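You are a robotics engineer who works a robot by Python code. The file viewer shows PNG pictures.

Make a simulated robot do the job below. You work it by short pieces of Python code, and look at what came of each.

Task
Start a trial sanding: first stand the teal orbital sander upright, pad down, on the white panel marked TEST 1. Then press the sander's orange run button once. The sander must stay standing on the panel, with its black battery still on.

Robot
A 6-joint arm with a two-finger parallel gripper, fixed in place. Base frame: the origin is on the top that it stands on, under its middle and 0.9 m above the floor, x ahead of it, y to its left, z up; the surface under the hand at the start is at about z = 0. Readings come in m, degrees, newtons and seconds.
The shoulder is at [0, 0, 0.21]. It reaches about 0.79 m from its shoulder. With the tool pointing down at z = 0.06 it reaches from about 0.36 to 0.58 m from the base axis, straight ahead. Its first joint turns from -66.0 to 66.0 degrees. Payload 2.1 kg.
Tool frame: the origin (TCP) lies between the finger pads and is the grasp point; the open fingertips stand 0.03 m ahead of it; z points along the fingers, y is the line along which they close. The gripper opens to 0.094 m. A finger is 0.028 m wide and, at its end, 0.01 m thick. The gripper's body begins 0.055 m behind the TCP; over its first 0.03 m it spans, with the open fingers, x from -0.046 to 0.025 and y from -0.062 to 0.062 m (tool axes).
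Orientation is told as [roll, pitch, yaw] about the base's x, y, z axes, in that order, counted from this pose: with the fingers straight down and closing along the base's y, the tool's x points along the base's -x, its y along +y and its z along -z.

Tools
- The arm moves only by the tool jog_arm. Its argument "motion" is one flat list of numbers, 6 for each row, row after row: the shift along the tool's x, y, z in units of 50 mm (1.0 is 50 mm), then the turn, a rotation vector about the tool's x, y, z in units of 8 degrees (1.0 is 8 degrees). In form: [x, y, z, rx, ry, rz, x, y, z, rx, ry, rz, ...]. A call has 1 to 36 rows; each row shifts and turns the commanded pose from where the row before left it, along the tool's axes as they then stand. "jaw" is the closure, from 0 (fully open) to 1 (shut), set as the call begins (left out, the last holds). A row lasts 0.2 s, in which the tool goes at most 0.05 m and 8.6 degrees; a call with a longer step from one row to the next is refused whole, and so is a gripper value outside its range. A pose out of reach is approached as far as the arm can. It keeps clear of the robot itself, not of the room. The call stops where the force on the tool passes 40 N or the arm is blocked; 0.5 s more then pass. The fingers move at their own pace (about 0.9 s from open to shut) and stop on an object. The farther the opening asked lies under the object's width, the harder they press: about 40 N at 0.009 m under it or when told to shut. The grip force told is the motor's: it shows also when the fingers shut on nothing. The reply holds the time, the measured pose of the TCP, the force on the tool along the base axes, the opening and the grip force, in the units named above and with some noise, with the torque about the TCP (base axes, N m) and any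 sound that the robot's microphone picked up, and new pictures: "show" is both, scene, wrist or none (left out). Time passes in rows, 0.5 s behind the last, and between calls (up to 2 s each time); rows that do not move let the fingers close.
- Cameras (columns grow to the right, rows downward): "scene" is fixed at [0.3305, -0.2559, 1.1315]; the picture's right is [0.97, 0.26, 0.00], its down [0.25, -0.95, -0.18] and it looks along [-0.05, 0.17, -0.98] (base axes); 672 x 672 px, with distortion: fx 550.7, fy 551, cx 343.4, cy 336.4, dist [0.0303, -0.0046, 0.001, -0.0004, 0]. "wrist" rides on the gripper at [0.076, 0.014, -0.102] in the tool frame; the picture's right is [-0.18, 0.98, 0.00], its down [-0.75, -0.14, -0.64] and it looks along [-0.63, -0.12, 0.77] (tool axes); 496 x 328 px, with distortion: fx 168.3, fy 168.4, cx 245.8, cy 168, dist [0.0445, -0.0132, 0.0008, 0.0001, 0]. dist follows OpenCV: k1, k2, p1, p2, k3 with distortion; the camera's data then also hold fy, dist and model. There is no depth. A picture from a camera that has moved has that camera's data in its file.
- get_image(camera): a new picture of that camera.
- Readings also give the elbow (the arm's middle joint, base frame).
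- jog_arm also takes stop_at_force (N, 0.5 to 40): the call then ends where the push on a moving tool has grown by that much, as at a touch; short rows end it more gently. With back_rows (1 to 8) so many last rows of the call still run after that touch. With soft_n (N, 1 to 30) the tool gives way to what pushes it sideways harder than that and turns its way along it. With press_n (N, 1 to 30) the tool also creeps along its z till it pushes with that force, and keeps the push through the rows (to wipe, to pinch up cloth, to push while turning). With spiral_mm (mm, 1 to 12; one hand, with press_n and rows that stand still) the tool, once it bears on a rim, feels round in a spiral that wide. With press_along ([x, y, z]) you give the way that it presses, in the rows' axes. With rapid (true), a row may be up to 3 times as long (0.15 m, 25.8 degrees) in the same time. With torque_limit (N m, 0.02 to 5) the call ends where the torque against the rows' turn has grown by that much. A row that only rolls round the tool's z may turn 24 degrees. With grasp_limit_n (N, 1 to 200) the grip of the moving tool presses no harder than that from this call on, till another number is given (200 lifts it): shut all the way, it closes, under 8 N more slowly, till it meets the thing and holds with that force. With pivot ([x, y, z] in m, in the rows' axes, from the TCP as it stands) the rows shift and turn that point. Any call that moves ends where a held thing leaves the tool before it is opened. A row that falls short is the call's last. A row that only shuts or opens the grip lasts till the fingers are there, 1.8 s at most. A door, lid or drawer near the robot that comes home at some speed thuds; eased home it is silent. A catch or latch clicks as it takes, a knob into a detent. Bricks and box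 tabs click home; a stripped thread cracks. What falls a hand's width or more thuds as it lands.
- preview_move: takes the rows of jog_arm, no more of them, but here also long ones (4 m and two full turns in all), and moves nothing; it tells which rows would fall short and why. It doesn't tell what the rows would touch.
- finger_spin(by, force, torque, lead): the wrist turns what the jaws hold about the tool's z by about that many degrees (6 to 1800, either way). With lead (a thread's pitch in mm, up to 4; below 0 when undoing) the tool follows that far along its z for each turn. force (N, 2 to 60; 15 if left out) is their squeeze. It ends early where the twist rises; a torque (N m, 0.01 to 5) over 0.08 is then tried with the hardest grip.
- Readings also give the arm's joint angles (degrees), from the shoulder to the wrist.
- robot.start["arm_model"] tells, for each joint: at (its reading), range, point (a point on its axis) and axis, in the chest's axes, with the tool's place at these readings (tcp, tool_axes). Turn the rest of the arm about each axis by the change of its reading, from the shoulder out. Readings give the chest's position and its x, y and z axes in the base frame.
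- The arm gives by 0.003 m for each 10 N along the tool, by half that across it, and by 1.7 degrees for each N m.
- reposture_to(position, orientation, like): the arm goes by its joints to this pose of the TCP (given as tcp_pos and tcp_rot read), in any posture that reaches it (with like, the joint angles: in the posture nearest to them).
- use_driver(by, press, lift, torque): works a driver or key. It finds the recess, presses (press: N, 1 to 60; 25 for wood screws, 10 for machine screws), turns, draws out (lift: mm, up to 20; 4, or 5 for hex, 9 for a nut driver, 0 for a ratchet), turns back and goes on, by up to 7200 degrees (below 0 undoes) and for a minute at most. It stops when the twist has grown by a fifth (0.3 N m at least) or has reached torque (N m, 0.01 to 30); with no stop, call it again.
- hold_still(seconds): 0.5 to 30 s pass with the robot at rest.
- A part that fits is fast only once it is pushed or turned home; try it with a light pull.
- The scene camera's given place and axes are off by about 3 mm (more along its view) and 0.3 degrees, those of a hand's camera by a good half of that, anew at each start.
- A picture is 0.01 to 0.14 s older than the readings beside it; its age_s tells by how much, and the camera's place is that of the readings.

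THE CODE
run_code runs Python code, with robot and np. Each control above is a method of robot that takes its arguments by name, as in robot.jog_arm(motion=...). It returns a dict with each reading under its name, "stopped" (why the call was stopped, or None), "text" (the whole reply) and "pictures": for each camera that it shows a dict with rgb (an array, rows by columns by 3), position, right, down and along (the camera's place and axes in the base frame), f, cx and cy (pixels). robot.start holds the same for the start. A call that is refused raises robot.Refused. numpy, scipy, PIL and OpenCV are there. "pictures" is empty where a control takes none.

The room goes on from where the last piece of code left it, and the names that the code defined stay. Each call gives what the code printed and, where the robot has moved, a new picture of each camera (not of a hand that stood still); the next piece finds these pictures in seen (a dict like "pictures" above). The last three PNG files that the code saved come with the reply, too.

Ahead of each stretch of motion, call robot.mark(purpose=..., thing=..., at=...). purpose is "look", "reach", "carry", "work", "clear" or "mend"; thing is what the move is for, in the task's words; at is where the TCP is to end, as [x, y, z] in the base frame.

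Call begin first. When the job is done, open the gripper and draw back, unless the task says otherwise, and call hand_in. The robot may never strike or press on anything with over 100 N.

Request:
begin()

```text
The code runs in /workdir/runs/start0.
clock: 0.0
tcp_pos: [0.3176, -0.0454, 0.2939]
tcp_rot: [0.0, 0.0, 0.1]
contact_force: [0.8, -0.5, -0.5]
torque: [-0.02, -0.03, -0.01]
opening: 0.0939
finger_force: 0.1
joint angles: [8.0, -6.3, 0.0, 82.6, 0.0, 90.0, -8.0]
elbow: [-0.0273, 0.0022, 0.46]
chest position: [0.0011, 0.0003, 0.2102]
chest axes: [[1.0, -0.0004, 0.0], [0.0004, 1.0, 0.0], [0.0, 0.0, 1.0]]
at 0 s; pictures: scene, wrist
```

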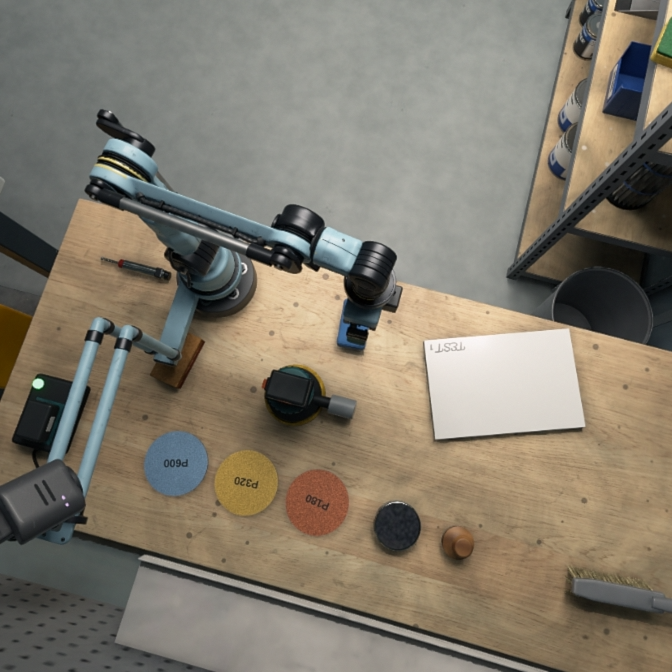

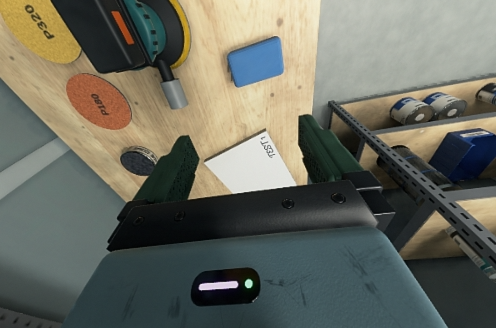

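```python
import cv2, json
from PIL import Image
s=robot.start
for k,v in s.items():
    if k!='pictures': print(k, v)
for c,p in s['pictures'].items():
    print(c,{k:(v if k!='rgb' else v.shape) for k,v in p.items()})
def crop(p,x0,y0,x1,y1,sc,name):
    im=Image.fromarray(p['rgb'][y0:y1,x0:x1]).resize(((x1-x0)*sc,(y1-y0)*sc),Image.BICUBIC); im.save(name)
crop(s['pictures']['scene'],240,330,390,450,7,'a.png')
crop(s['pictures']['wrist'],0,0,300,200,4,'b.png')
crop(s['pictures']['scene'],0,0,672,672,2,'c.png')
```

```text
stopped None
text clock: 0.0
tcp_pos: [0.3176, -0.0454, 0.2939]
tcp_rot: [0.0, 0.0, 0.1]
contact_force: [0.8, -0.5, -0.5]
torque: [-0.02, -0.03, -0.01]
opening: 0.0939
finger_force: 0.1
joint angles: [8.0, -6.3, 0.0, 82.6, 0.0, 90.0, -8.0]
elbow: [-0.0273, 0.0022, 0.46]
chest position: [0.0011, 0.0003, 0.2102]
chest axes: [[1.0, -0.0004, 0.0], [0.0004, 1.0, 0.0], [0.0, 0.0, 1.0]]
clock 0.0
tcp_pos [0.3176, -0.0454, 0.2939]
tcp_rot [0.0, 0.0, 0.1]
contact_force [0.8, -0.5, -0.5]
torque [-0.02, -0.03, -0.01]
opening 0.0939
finger_force 0.1
joint angles [8.0, -6.3, 0.0, 82.6, 0.0, 90.0, -8.0]
elbow [-0.0273, 0.0022, 0.46]
chest position [0.0011, 0.0003, 0.2102]
chest axes [[1.0, -0.0004, 0.0], [0.0004, 1.0, 0.0], [0.0, 0.0, 1.0]]
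arm_model {'at': [7.99, -6.35, 0.0, 82.57, -0.01, 89.98, -7.97], 'range': [[-64.0, 64.0], [-52.0, 84.0], [0.0, 0.0], [28.0, 167.0], [-164.0, 164.0], [-115.0, 115.0], [-172.0, 172.0]], 'point': [[0.0, 0.0, -0.11], [0.0, 0.0, 0.0], [-0.0082, 0.0012, 0.0746], [-0.0274, 0.0038, 0.2485], [0.2181, -0.0306, 0.2808], [0.3171, -0.0445, 0.2808], [0.3172, -0.0445, 0.2198]], 'axis': [[0.0, 0.0, -1.0], [0.0, 0.0, 0.0], [0.0, 0.0, 0.0], [0.0, 0.0, 0.0], [0.9903, -0.139, 0.0], [0.139, 0.9903, -0.0001], [0.0003, -0.0001, -1.0]], 'slides': [False, False, False, False, False, False, False], 'tcp': [0.3172, -0.0446, 0.0848], 'tool_axes': [[-1.0, 0.0004, -0.0003], [0.0004, 1.0, -0.0001], [0.0003, -0.0001, -1.0]]}
scene {'position': array([ 0.3305, -0.2559,  1.1315]), 'right': array([0.9663, 0.2574, 0.    ]), 'down': array([ 0.2531, -0.9503, -0.1811]), 'along': array([-0.0466,  0.175 , -0.9835]), 'f': 550.7, 'cx': 343.4, 'cy': 336.4, 'fy': 551.0, 'dist': array([ 0.0303, -0.0046,  0.001 , -0.0004,  0.    ]), 'model': 'radial', 'age_s': 0.039, 'rgb': (672, 672, 3)}
wrist {'position': array([ 0.241 , -0.0307,  0.3975]), 'right': array([0.1861, 0.9826, 0.0013]), 'down': array([ 0.7521, -0.1434,  0.6432]), 'along': array([ 0.6323, -0.1187, -0.7657]), 'f': 168.3, 'cx': 245.8, 'cy': 168.0, 'fy': 168.4, 'dist': array([ 0.0445, -0.0132,  0.0008,  0.0001,  0.    ]), 'model': 'radial', 'age_s': 0.048, 'rgb': (328, 496, 3)}
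at 0 s; pictures: a.png, b.png, c.png
```

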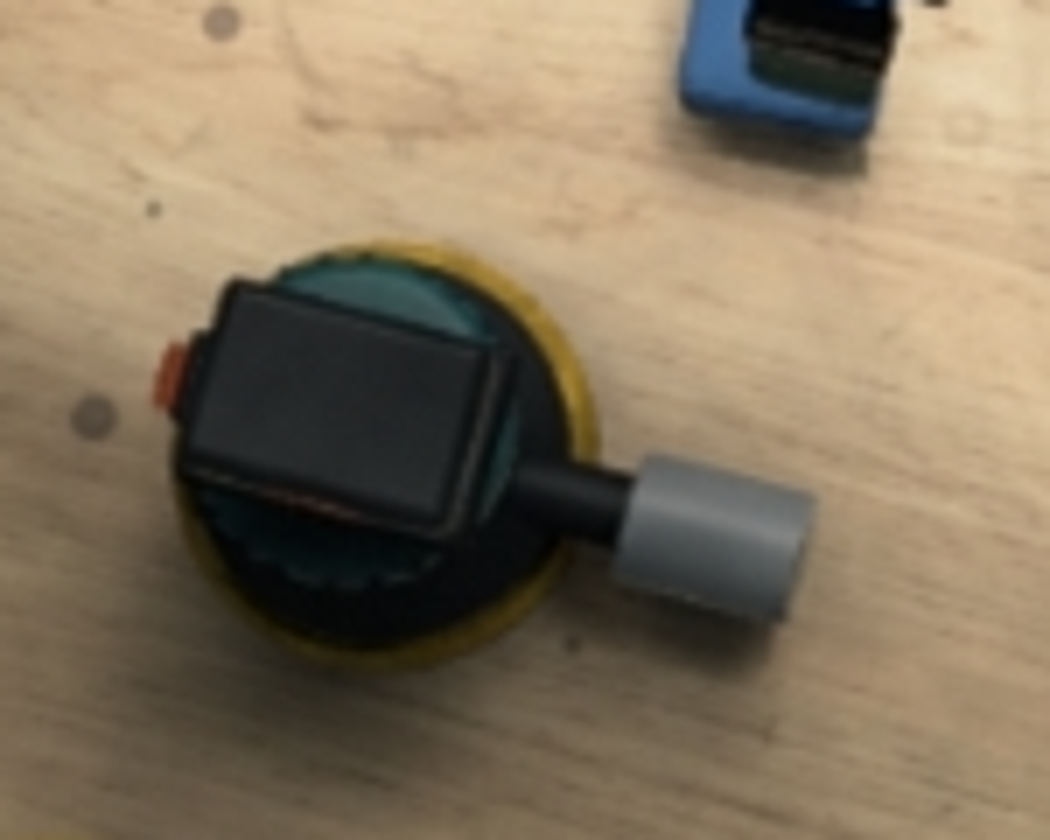

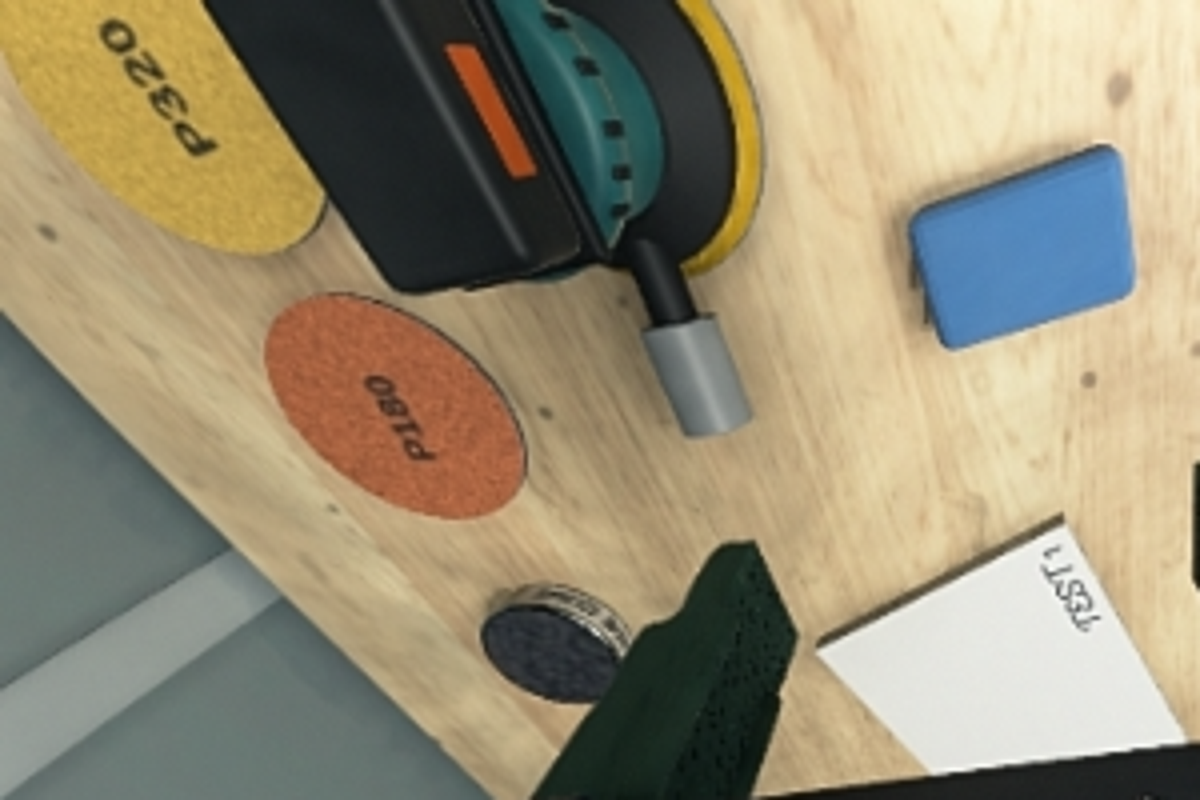

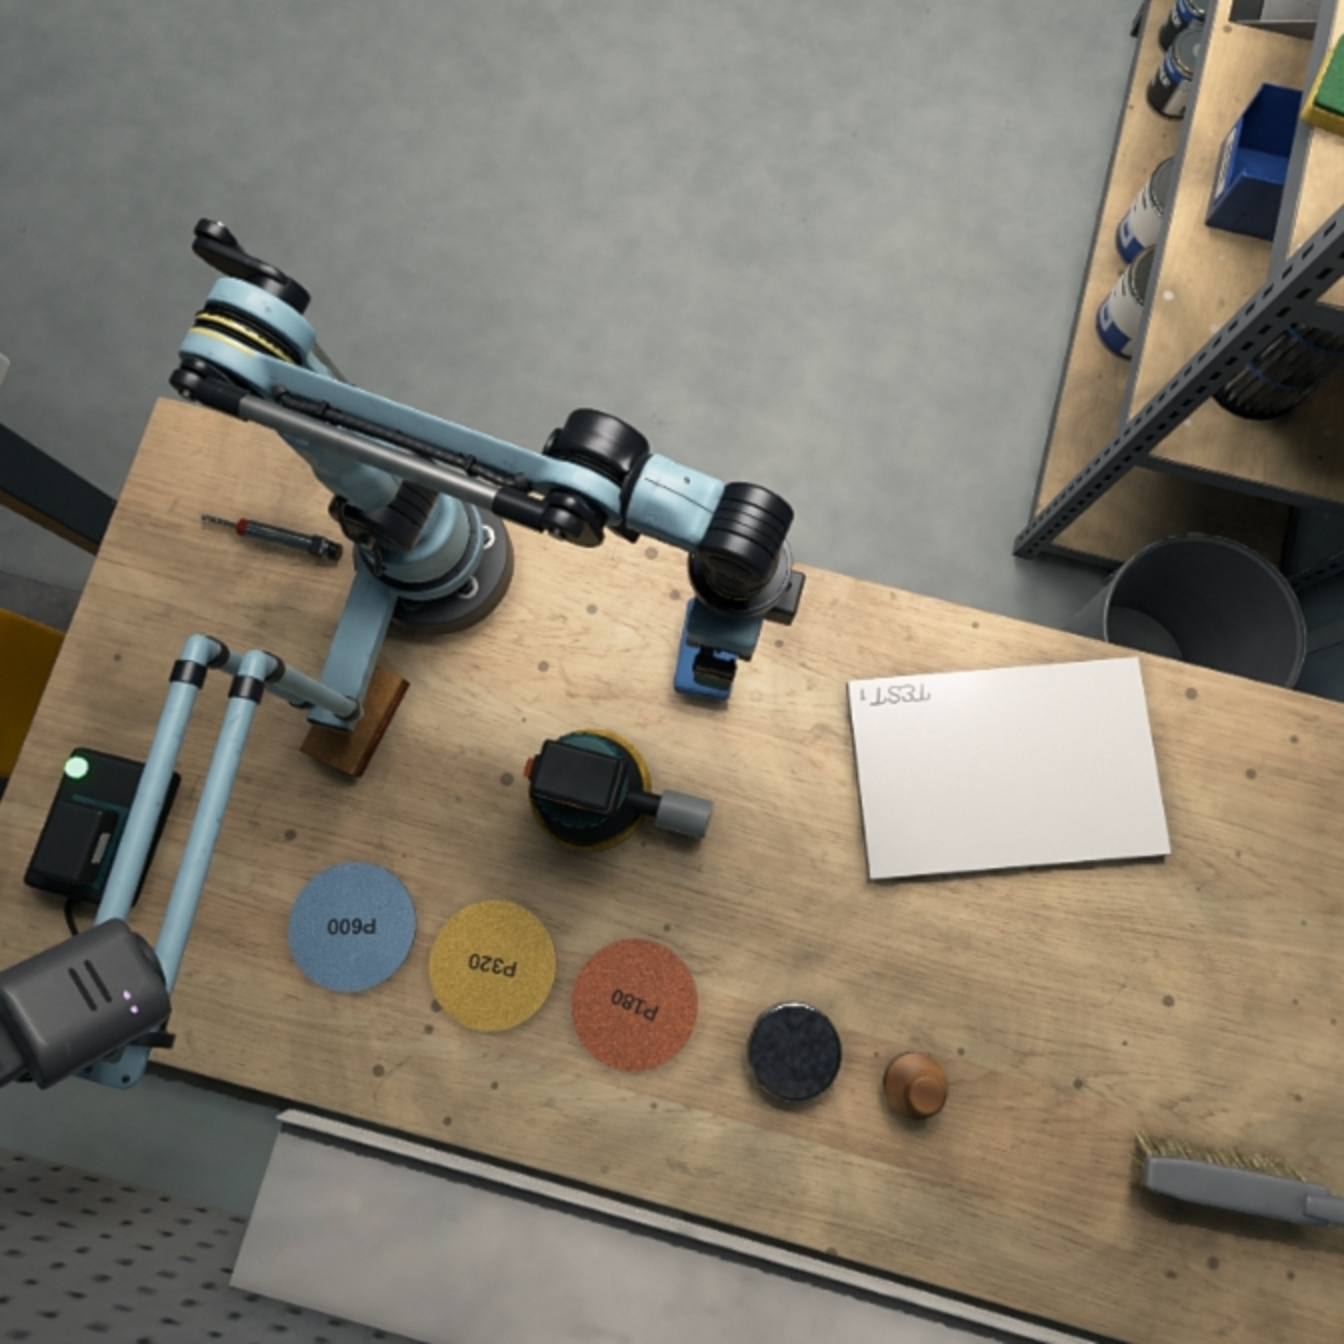

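```python
def K(p): return np.array([[p['f'],0,p['cx']],[0,p.get('fy',p['f']),p['cy']],[0,0,1.]])
def Rm(p): return np.array([p['right'],p['down'],p['along']])
def ray(p,u,v):
    n=cv2.undistortPoints(np.array([[[u,v]]],float),K(p),np.array(p['dist'],float))[0,0]
    d=Rm(p).T@np.array([n[0],n[1],1]); return d/np.linalg.norm(d)
def onz(p,u,v,z):
    d=ray(p,u,v); o=np.array(p['position']); return o+d*(z-o[2])/d[2]
def proj(p,P):
    P=np.atleast_2d(np.array(P,float)); Q=(P-np.array(p['position']))@Rm(p).T
    return cv2.projectPoints(Q,np.zeros(3),np.zeros(3),K(p),np.array(p['dist'],float))[0][:,0]
def tri(obs):
    A=np.zeros((3,3));b=np.zeros(3)
    for p,u,v in obs:
        d=ray(p,u,v);M=np.eye(3)-np.outer(d,d);A+=M;b+=M@np.array(p['position'])
    X=np.linalg.solve(A,b)
    return X,[np.round(proj(p,X)[0]-[u,v],1) for p,u,v in obs]
def avg(cam,n=8):
    ps=[robot.get_image(camera=cam)['pictures'][cam] for i in range(n)]
    p=dict(ps[0]); p['rgb']=np.mean([q['rgb'].astype(float) for q in ps],0).round().astype(np.uint8)
    for k in ['position','right','down','along']: p[k]=np.mean([q[k] for q in ps],0)
    return p
S0=avg('scene',6);W0=avg('wrist',6)
def crop(p,x0,y0,x1,y1,sc,name,g=1.0):
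    a=(255*(p['rgb'][y0:y1,x0:x1]/255.)**g).astype(np.uint8)
    Image.fromarray(a).resize(((x1-x0)*sc,(y1-y0)*sc),Image.BICUBIC).save(name)
crop(S0,250,350,370,440,10,'a.png',0.55)
crop(W0,40,0,210,120,7,'b.png',0.55)
np.set_printoptions(precision=4,suppress=True)
for n,(u,v) in dict(p1=(423.5,340.5),p2=(569,328.5),p3=(584.5,426.5),p4=(434.5,439)).items(): print(n,onz(S0,u,v,0.01))
print('pad',onz(S0,294.5,394.5,0.01))
print(W0['position'])
```

```text
p1 [ 0.4395 -0.022   0.01  ]
p2 [0.7237 0.0799 0.01  ]
p3 [ 0.79   -0.1089  0.01  ]
p4 [ 0.5069 -0.2107  0.01  ]
pad [ 0.2123 -0.1977  0.01  ]
[ 0.241  -0.0307  0.3975]
at 0 s; pictures: a.png, b.png
```

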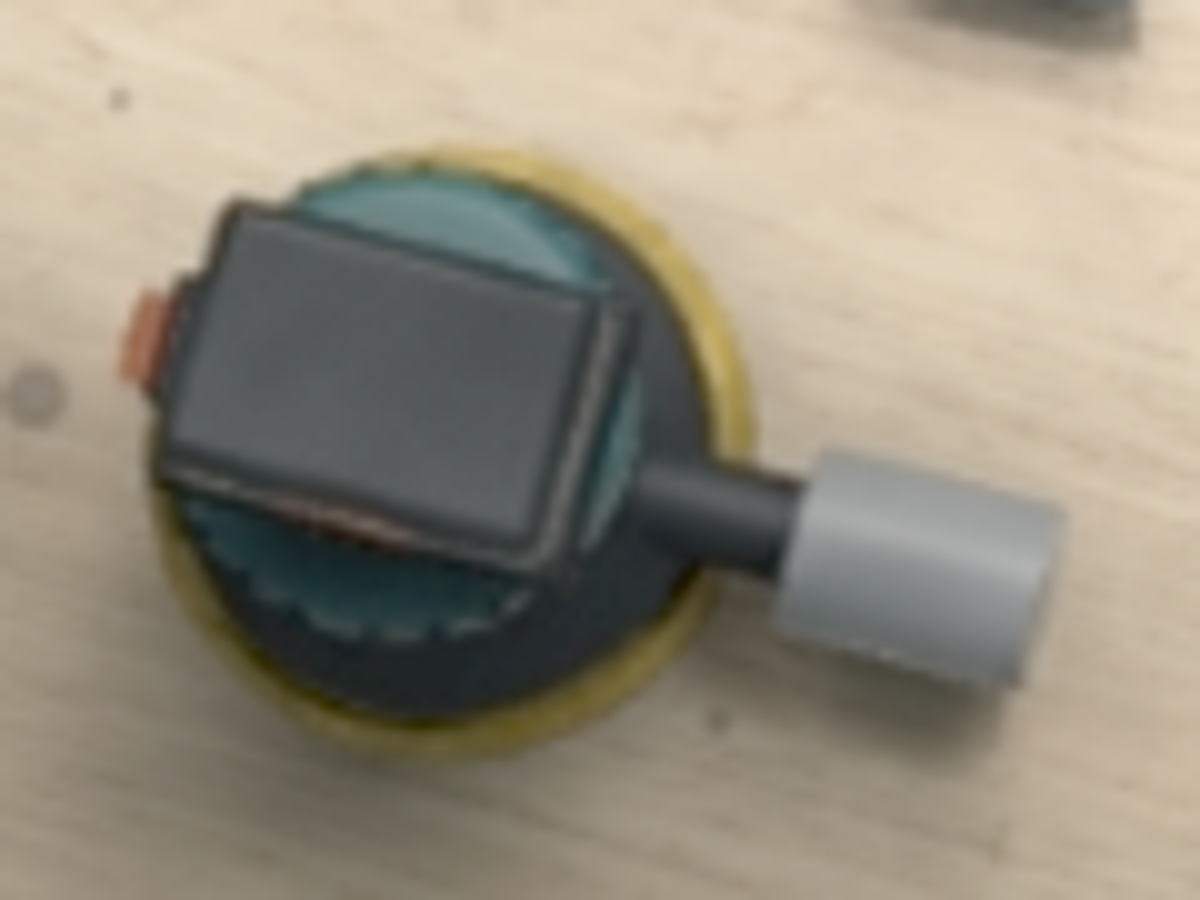

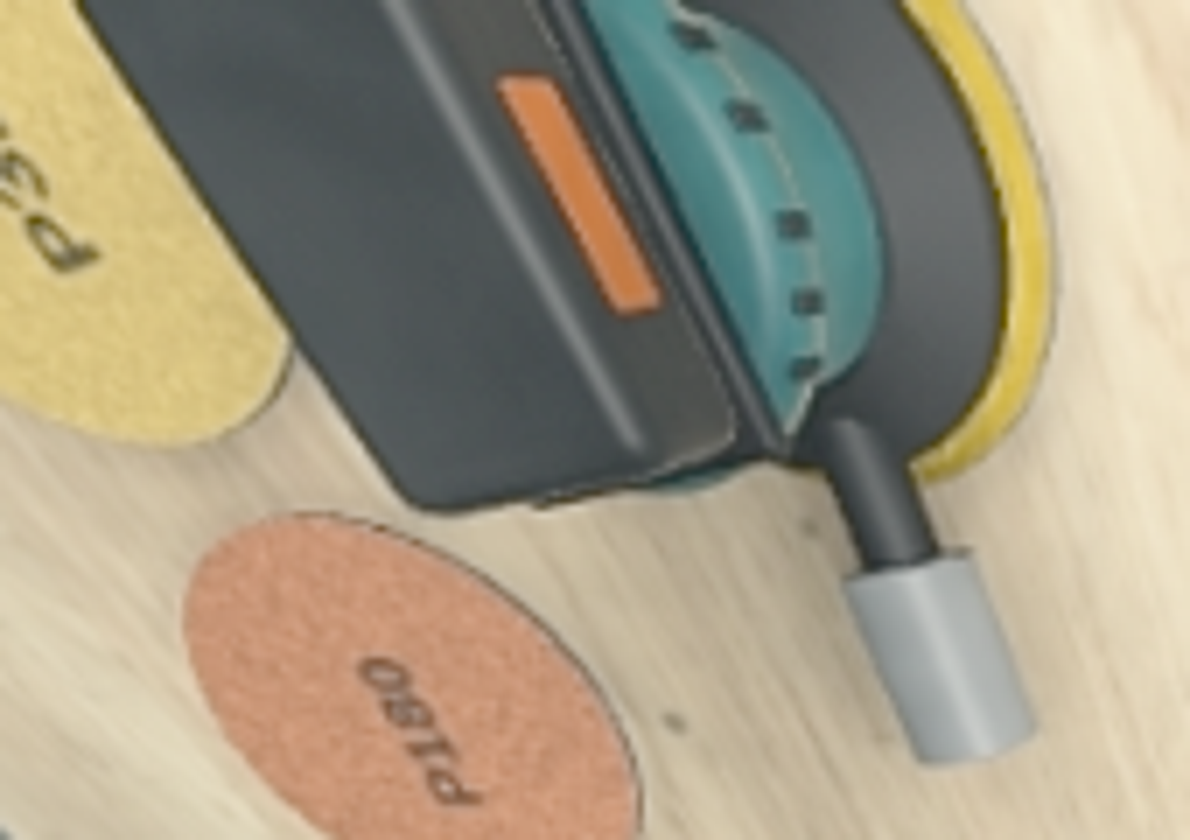

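```python
sa=lambda X,Y:(S0,250+(X+.5)/10-.5,350+(Y+.5)/10-.5)
wb=lambda X,Y:(W0,40+(X+.5)/7-.5,(Y+.5)/7-.5)
print('bat -y',tri([sa(530,552),wb(412,508)]))
print('bat +y',tri([sa(595,300),wb(638,452)]))
print('plate +y',tri([sa(635,310),wb(785,455)]))
print('plate -y',tri([sa(570,580),wb(535,508)]))
print('can end',tri([sa(1040,595),wb(975,752)]))
print('can start',tri([sa(805,545),wb(910,562)]))
print('knot',tri([sa(715,718),wb(672,722)]))
print('panel1',tri([(S0,423.5,340.5),(W0,1063/4-.5,523/4-.5)]))
print('panel4',tri([(S0,434.5,439),(W0,818/4-.5,650/4-.5)]))
for z in [0.15,0.17,0.19,0.21]:
    print(z,[onz(*sa(*q),z) for q in [(235,200),(600,295),(535,560),(160,460),(140,340)]])
```

```text
bat -y (array([ 0.25  , -0.2184,  0.1576]), [array([2. , 0.2]), array([-2.7, -3. ])])
bat +y (array([ 0.2491, -0.1729,  0.1602]), [array([1.9, 0.1]), array([-2.4, -3.1])])
plate +y (array([ 0.2549, -0.1689,  0.1207]), [array([2.8, 0. ]), array([-2.9, -3.9])])
plate -y (array([ 0.2557, -0.22  ,  0.1251]), [array([2.1, 0.1]), array([-2.4, -2.8])])
can end (array([ 0.3397, -0.1945,  0.0428]), [array([ 2.4, -0.6]), array([-2. , -1.8])])
can start (array([ 0.2919, -0.1968,  0.0236]), [array([ 2.3, -0.2]), array([-1.8, -2.2])])
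knot (array([ 0.2944, -0.2332,  0.1096]), [array([ 6.5, -0.7]), array([-6.9, -6.4])])
panel1 (array([ 0.4393, -0.0222,  0.0235]), [array([ 0.8, -1.1]), array([-1.1, -0.3])])
panel4 (array([ 0.5094, -0.2074,  0.014 ]), [array([ 2. , -1.3]), array([-1.5, -0.8])])
0.15 [array([ 0.1778, -0.172 ,  0.15  ]), array([ 0.2455, -0.1716,  0.15  ]), array([ 0.247 , -0.2198,  0.15  ]), array([ 0.1779, -0.2199,  0.15  ]), array([ 0.1685, -0.2004,  0.15  ])]
0.17 [array([ 0.1809, -0.1737,  0.17  ]), array([ 0.2472, -0.1733,  0.17  ]), array([ 0.2487, -0.2205,  0.17  ]), array([ 0.181 , -0.2206,  0.17  ]), array([ 0.1718, -0.2015,  0.17  ])]
0.19 [array([ 0.184 , -0.1754,  0.19  ]), array([ 0.249, -0.175,  0.19 ]), array([ 0.2504, -0.2213,  0.19  ]), array([ 0.1842, -0.2213,  0.19  ]), array([ 0.1751, -0.2026,  0.19  ])]
0.21 [array([ 0.1871, -0.1771,  0.21  ]), array([ 0.2507, -0.1768,  0.21  ]), array([ 0.2521, -0.222 ,  0.21  ]), array([ 0.1873, -0.2221,  0.21  ]), array([ 0.1784, -0.2038,  0.21  ])]
at 0 s; pictures: none, as the robot has not moved
```

```python
from scipy.spatial.transform import Rotation as Ro, Slerp
R0=np.diag([-1.,1,-1])
def Rof(rpy): return Ro.from_euler('xyz',rpy,degrees=True).as_matrix()@R0
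def rpyof(R): return Ro.from_matrix(R@R0.T).as_euler('xyz',degrees=True)
cmd=[np.array(s['tcp_pos']),Rof(s['tcp_rot'])]
def row(p0,Ra,p1,Rb):
    return list(Ra.T@(p1-p0)/0.05)+list(Ro.from_matrix(Ra.T@Rb).as_rotvec(degrees=True)/8)
def prev(*poses):
    p,R=cmd; m=[]
    for q,r in poses:
        q=np.array(q,float);Rn=Rof(r) if np.ndim(r)==1 else r
        m+=row(p,R,q,Rn);p,R=q,Rn
    return robot.preview_move(motion=[float(x) for x in m])['text']
for z in [0.25,0.2,0.16,0.14,0.12,0.10]:
    print(z,prev(([0.21,-0.197,0.28],[0,0,0]),([0.21,-0.197,z],[0,0,0])))
for x in [0.54,0.56,0.58]:
  for z in [0.2,0.13]:
    print(x,z,prev(([x,-0.088,z],[0,0,0])))
crop(S0,0,360,110,470,8,'a.png',0.55)
```

```text
0.25 every row is in reach
0.2 every row is in reach
0.16 every row is in reach
0.14 every row is in reach
0.12 every row is in reach
0.1 every row is in reach
0.54 0.2 every row is in reach
0.54 0.13 every row is in reach
0.56 0.2 would fall short: row 1 (row 1: the arm is stretched; short by 0.004 m and 0.0 degrees; no clear posture reaches the last pose from here; it does with the tool turned by [0.0, -15.0, 0.0] degrees about the base axes)
0.56 0.13 every row is in reach
0.58 0.2 would fall short: row 1 (row 1: the arm is stretched; short by 0.029 m and 0.0 degrees; no clear posture reaches the last pose from here; it does with the tool turned by [21.0, -21.0, 0.0] degrees about the base axes)
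0.58 0.13 every row is in reach
at 0 s; pictures: scene, wrist, a.png
```

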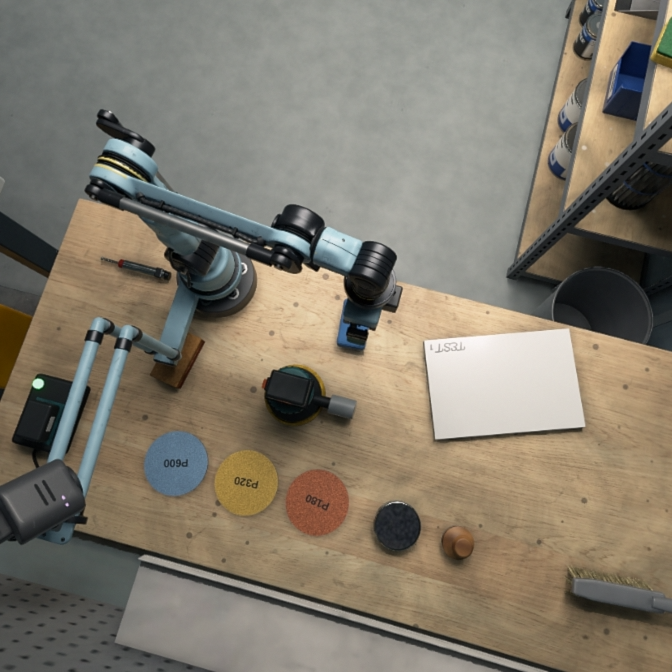

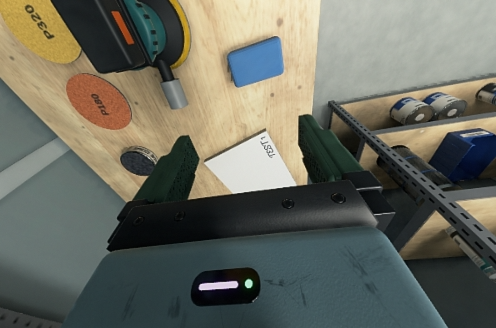

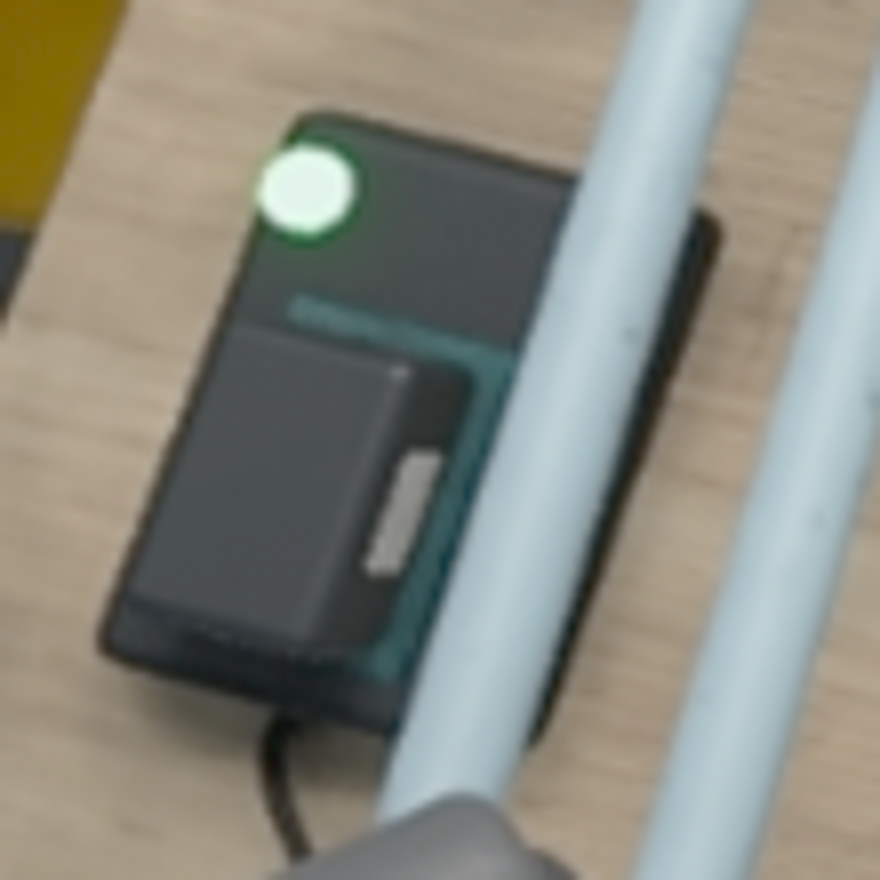

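```python
def path(poses,v=0.03,w=6.0,n=None,ease=True):
    P=[cmd[0]]+[np.array(q,float) for q,r in poses]
    Rs=[cmd[1]]+[Rof(r) if np.ndim(r)==1 else r for q,r in poses]
    L=[0]
    for i in range(1,len(P)):
        a=np.degrees(Ro.from_matrix(Rs[i-1].T@Rs[i]).magnitude())
        L.append(L[-1]+max(np.linalg.norm(P[i]-P[i-1])/v,a/w,1e-6))
    L=np.array(L)
    if n is None: n=int(np.ceil(L[-1]*(1.3 if ease else 1)))+(1 if ease else 0)
    t=np.linspace(0,1,n+1)[1:]
    u=(0.4*t+0.6*(3*t**2-2*t**3) if ease else t)*L[-1]
    u=np.clip(u,0,L[-1])
    sl=Slerp(L,Ro.from_matrix(Rs))
    return [(np.array([np.interp(x,L,[p[k] for p in P]) for k in range(3)]),sl(x).as_matrix()) for x in u]
def rows(pts):
    p,R=cmd;m=[]
    for q,Rn in pts: m+=row(p,R,q,Rn);p,R=q,Rn
    return [float(x) for x in m]
def go(poses,v=0.03,w=6.0,n=None,ease=True,still=0,**kw):
    pts=path(poses,v,w,n,ease); m=rows(pts)+[0.0]*6*still
    r=robot.jog_arm(motion=m,**kw)
    if r['stopped']: cmd[0],cmd[1]=np.array(r['tcp_pos']),Rof(r['tcp_rot'])
    else: cmd[0],cmd[1]=pts[-1]
    print(r['text']); print('cmd',cmd[0],rpyof(cmd[1])); return r
robot.mark(purpose="reach",thing="teal orbital sander",at=[0.21,-0.197,0.12])
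r=go([([0.245,-0.115,0.245],[0,0,0])])
W1=avg('wrist',4)
crop(W1,60,0,300,180,5,'a.png',0.6)
```

```text
clock: 1.6
tcp_pos: [0.2443, -0.1136, 0.2457]
tcp_rot: [0.1, -0.1, 0.0]
contact_force: [0.8, -0.9, 0.1]
torque: [0.01, 0.0, 0.0]
opening: 0.0939
finger_force: 0.0
joint angles: [25.0, -18.8, 0.0, 91.0, 0.1, 89.9, -25.0]
elbow: [-0.0732, 0.0354, 0.4455]
joints allow a turn about the tool's z of: [190.0, -140.0]
chest position: [0.0011, 0.0003, 0.2102]
chest axes: [[1.0, 0.0, 0.0], [0.0, 1.0, 0.0], [0.0, 0.0, 1.0]]
cmd [ 0.245 -0.115  0.245] [ 0.  0. -0.]
at 2 s; pictures: scene, wrist, a.png
```

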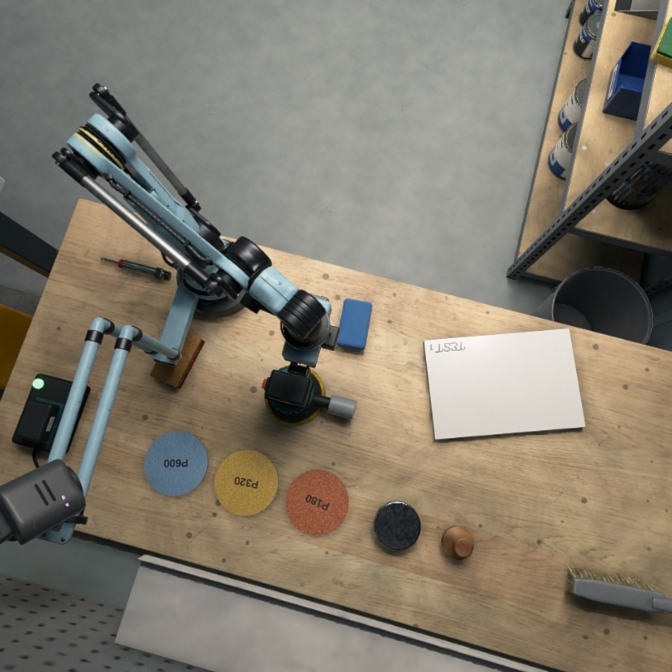

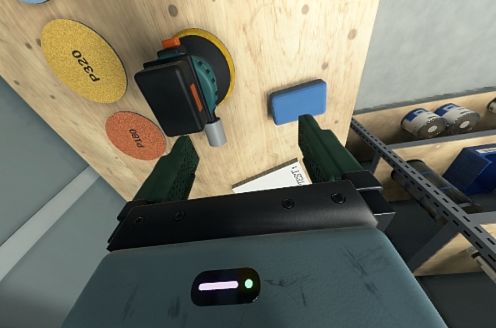

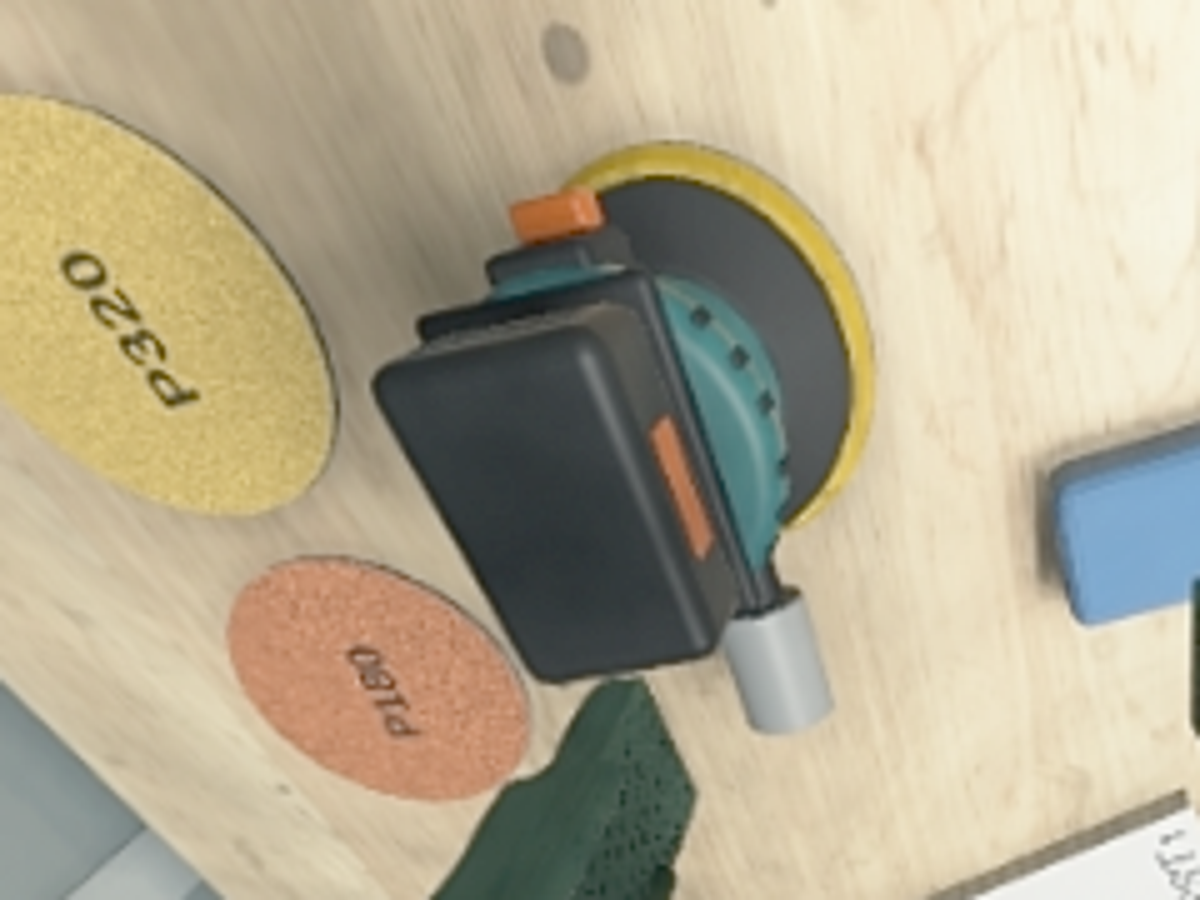

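```python
W1=avg('wrist',8)
crop(W1,125,20,245,155,9,'a.png',0.6)
crop(W0,80,0,200,115,9,'b.png',0.6)
print(W1['position'],W1['along'])
S1=avg('scene',6)
crop(S1,230,280,390,440,7,'c.png',0.55)
```

```text
[ 0.1677 -0.1005  0.3495] [ 0.6321 -0.1172 -0.766 ]
at 2 s; pictures: a.png, b.png, c.png
```

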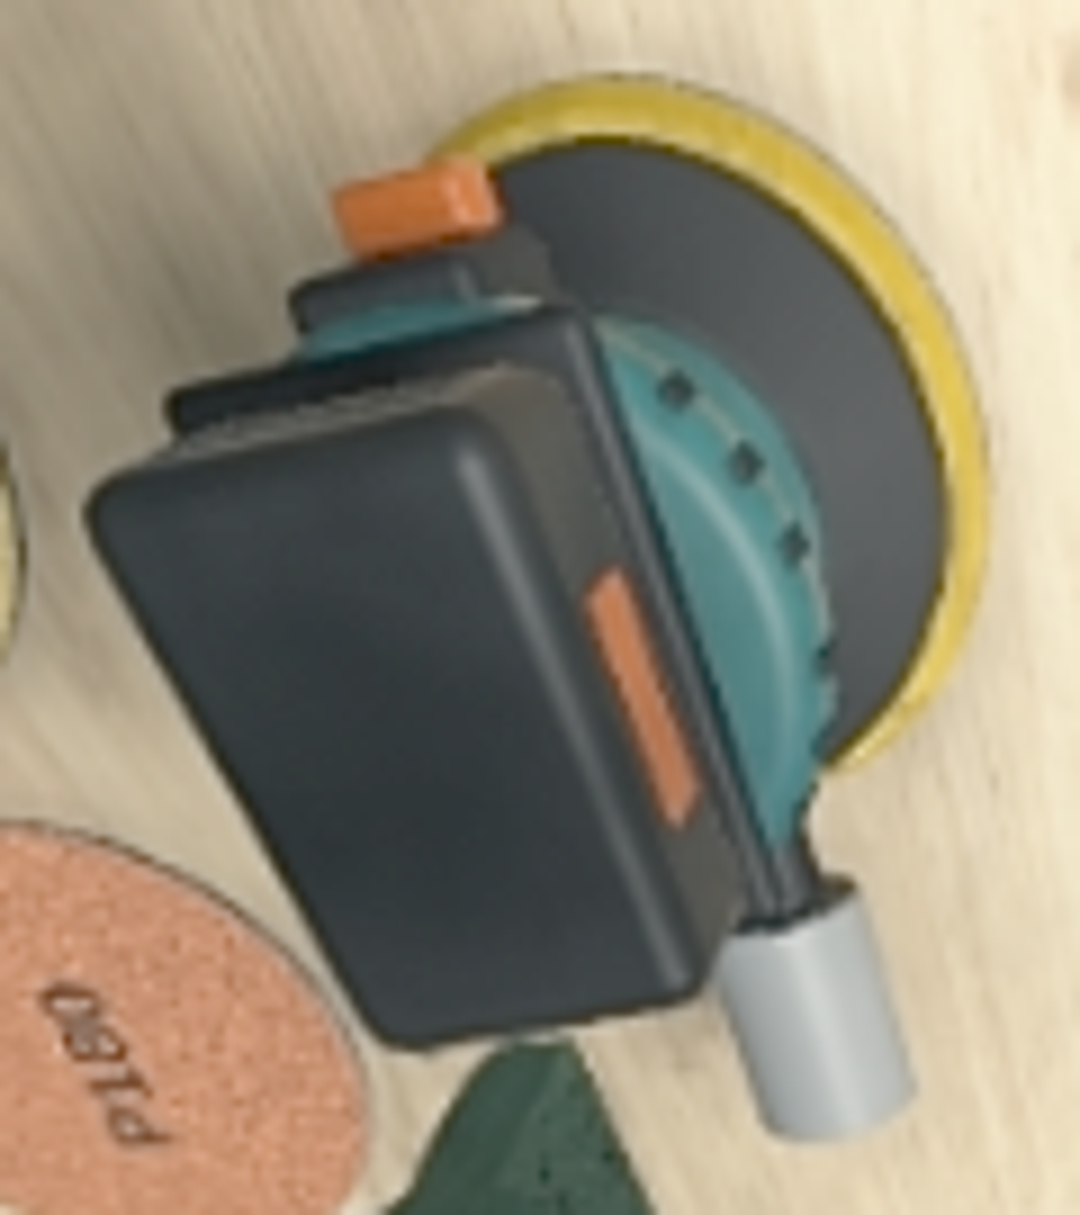

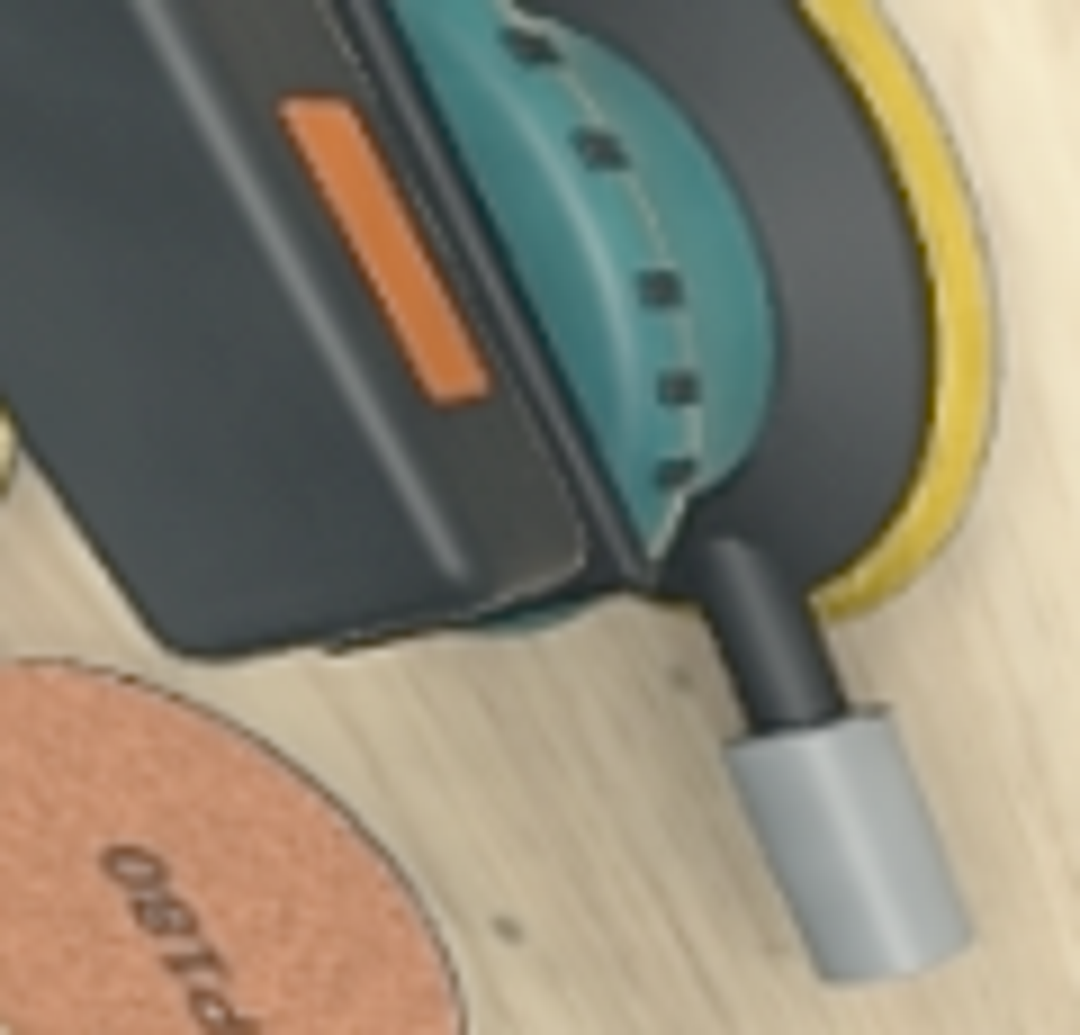

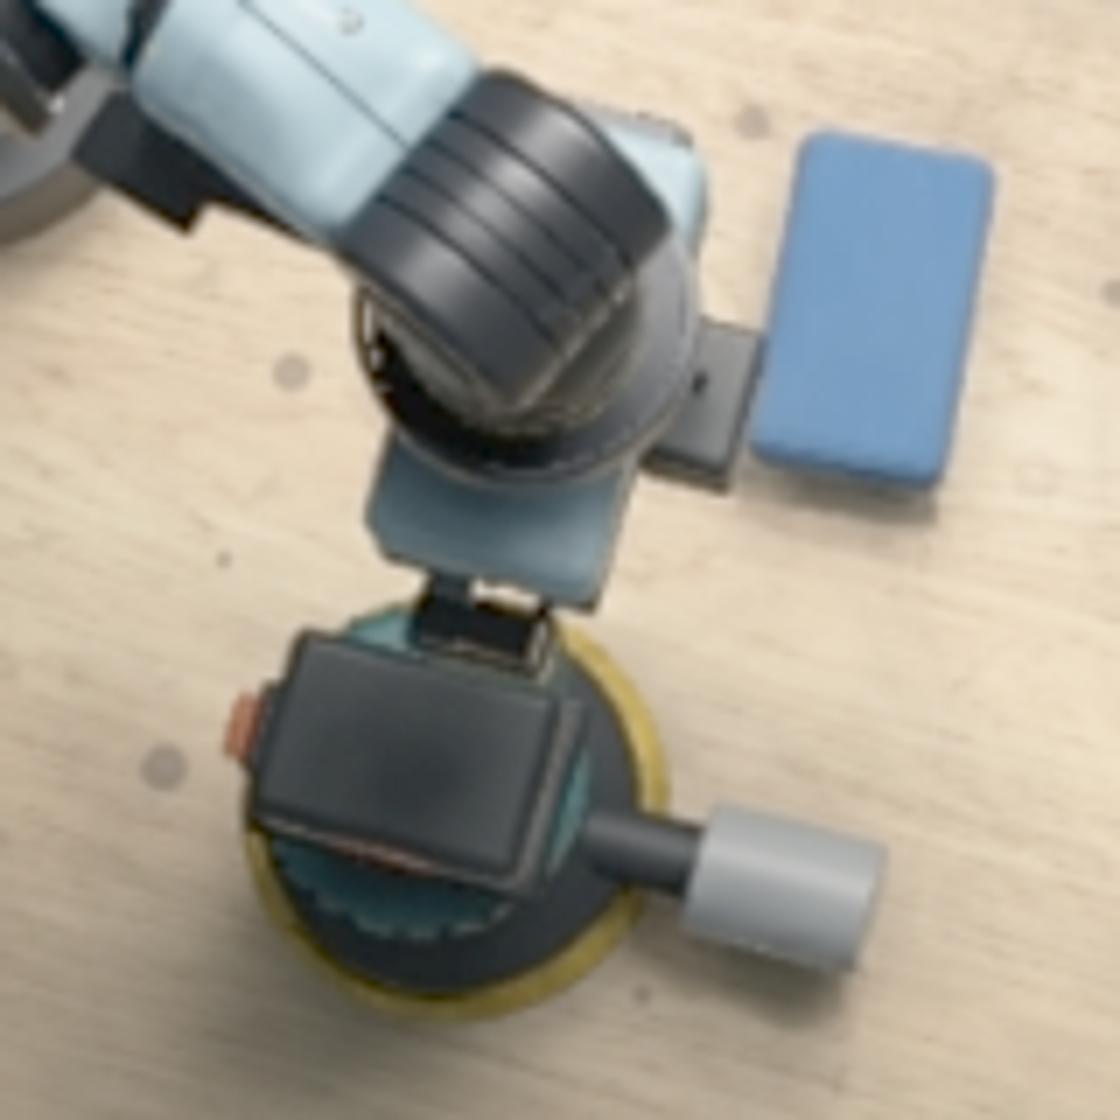

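```python
w1=lambda X,Y:(W1,125+(X+.5)/9-.5,20+(Y+.5)/9-.5)
w0=lambda X,Y:(W0,80+(X+.5)/9-.5,(Y+.5)/9-.5)
pairs={'lab1':((585,595),(280,100)),'lab2':((618,566),(345,97)),'lab3':((700,795),(490,392)),'lab4':((675,832),(437,405)),
'rib1':((676,390),(532,45)),'rib2':((745,462),(600,150)),'rib3':((793,543),(660,287)),'rib4':((826,655),(678,387)),'rib5':((822,742),(675,472)),
'bat+y':((680,985),(455,580)),'bat-y':((390,1042),(175,652)),'can':((845,1125),(897,965))}
for k,(a,b) in pairs.items(): print(k,*tri([w1(*a),w0(*b)]))
# pad circle
def circ(P):
    P=np.array(P)[:,:2];A=np.c_[2*P,np.ones(len(P))];x=np.linalg.lstsq(A,(P**2).sum(1),rcond=None)[0]
    return x[:2],np.sqrt(x[2]+x[:2]@x[:2])
pad1=[(430,152),(500,100),(620,73),(750,105),(870,205),(950,335),(990,490),(970,630),(910,730),(850,768)]
print(circ([onz(*w1(*q),0.002) for q in pad1]))
padS=[(145,460),(170,560),(260,690),(420,760),(580,715),(700,610),(758,440),(720,290),(620,185),(470,142)]
print(circ([onz(*sa(*q),0.008) for q in padS]))
headS=[(300,200),(360,172),(440,168),(520,195),(600,270),(642,400),(530,600),(470,632),(390,642),(300,620),(230,570),(190,505)]
for z in [0.09,0.1,0.11]: print(z,circ([onz(*sa(*q),z) for q in headS]))
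s1=lambda X,Y:(S1,230+(X+.5)/7-.5,280+(Y+.5)/7-.5)
print('knot',onz(*s1(163,767),0),onz(W1,60+564.5/5-.5,54.5/5-.5,0))
print('knot2',onz(*s1(641,993),0),onz(*w0(682,678),0))
print('knot3',onz(*s1(750,120),0),onz(W0,1118/4-.5,88/4-.5,0))
```

```text
lab1 [ 0.2059 -0.1692  0.1499] [array([ 0.3, -0.3]), array([-0.2,  0.4])]
lab2 [ 0.2056 -0.1675  0.1388] [array([ 0.3, -0.4]), array([-0.3,  0.5])]
lab3 [ 0.2348 -0.1676  0.139 ] [array([ 0.2, -0.2]), array([-0.2,  0.3])]
lab4 [ 0.2351 -0.1688  0.1509] [array([ 0.2, -0.2]), array([-0.2,  0.3])]
rib1 [ 0.1962 -0.1706  0.0722] [array([ 0.1, -0.1]), array([-0.1,  0.2])]
rib2 [ 0.208  -0.1642  0.0756] [array([-0.7,  1. ]), array([ 0.6, -1.1])]
rib3 [ 0.2227 -0.163   0.0727] [array([-1.6,  2.6]), array([ 1.3, -2.9])]
rib4 [ 0.2354 -0.1587  0.0919] [array([-1.6,  2.6]), array([ 1.4, -2.8])]
rib5 [ 0.2454 -0.1613  0.1008] [array([-1.6,  2.3]), array([ 1.4, -2.5])]
bat+y [ 0.2523 -0.1728  0.1601] [array([ 0.1, -0.1]), array([-0. ,  0.1])]
bat-y [ 0.2534 -0.2154  0.1597] [array([ 0.1, -0.1]), array([-0.1,  0.2])]
can [ 0.3431 -0.1905  0.0467] [array([ 0.3, -0.3]), array([-0.3,  0.4])]
(array([ 0.2196, -0.1942]), np.float64(0.06273826336508802))
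(array([ 0.212 , -0.1961]), np.float64(0.06207080990887292))
0.09 (array([ 0.2103, -0.1956]), np.float64(0.04455562136873849))
0.1 (array([ 0.2114, -0.1961]), np.float64(0.04412781895521329))
0.11 (array([ 0.2126, -0.1967]), np.float64(0.043700016541687876))
knot [ 0.1258 -0.2085  0.    ] [ 0.1339 -0.2049  0.    ]
knot2 [ 0.2784 -0.2356  0.    ] [ 0.286  -0.2298  0.    ]
knot3 [0.2412 0.0243 0.    ] [0.2499 0.0275 0.    ]
at 2 s; pictures: none, as the robot has not moved
```

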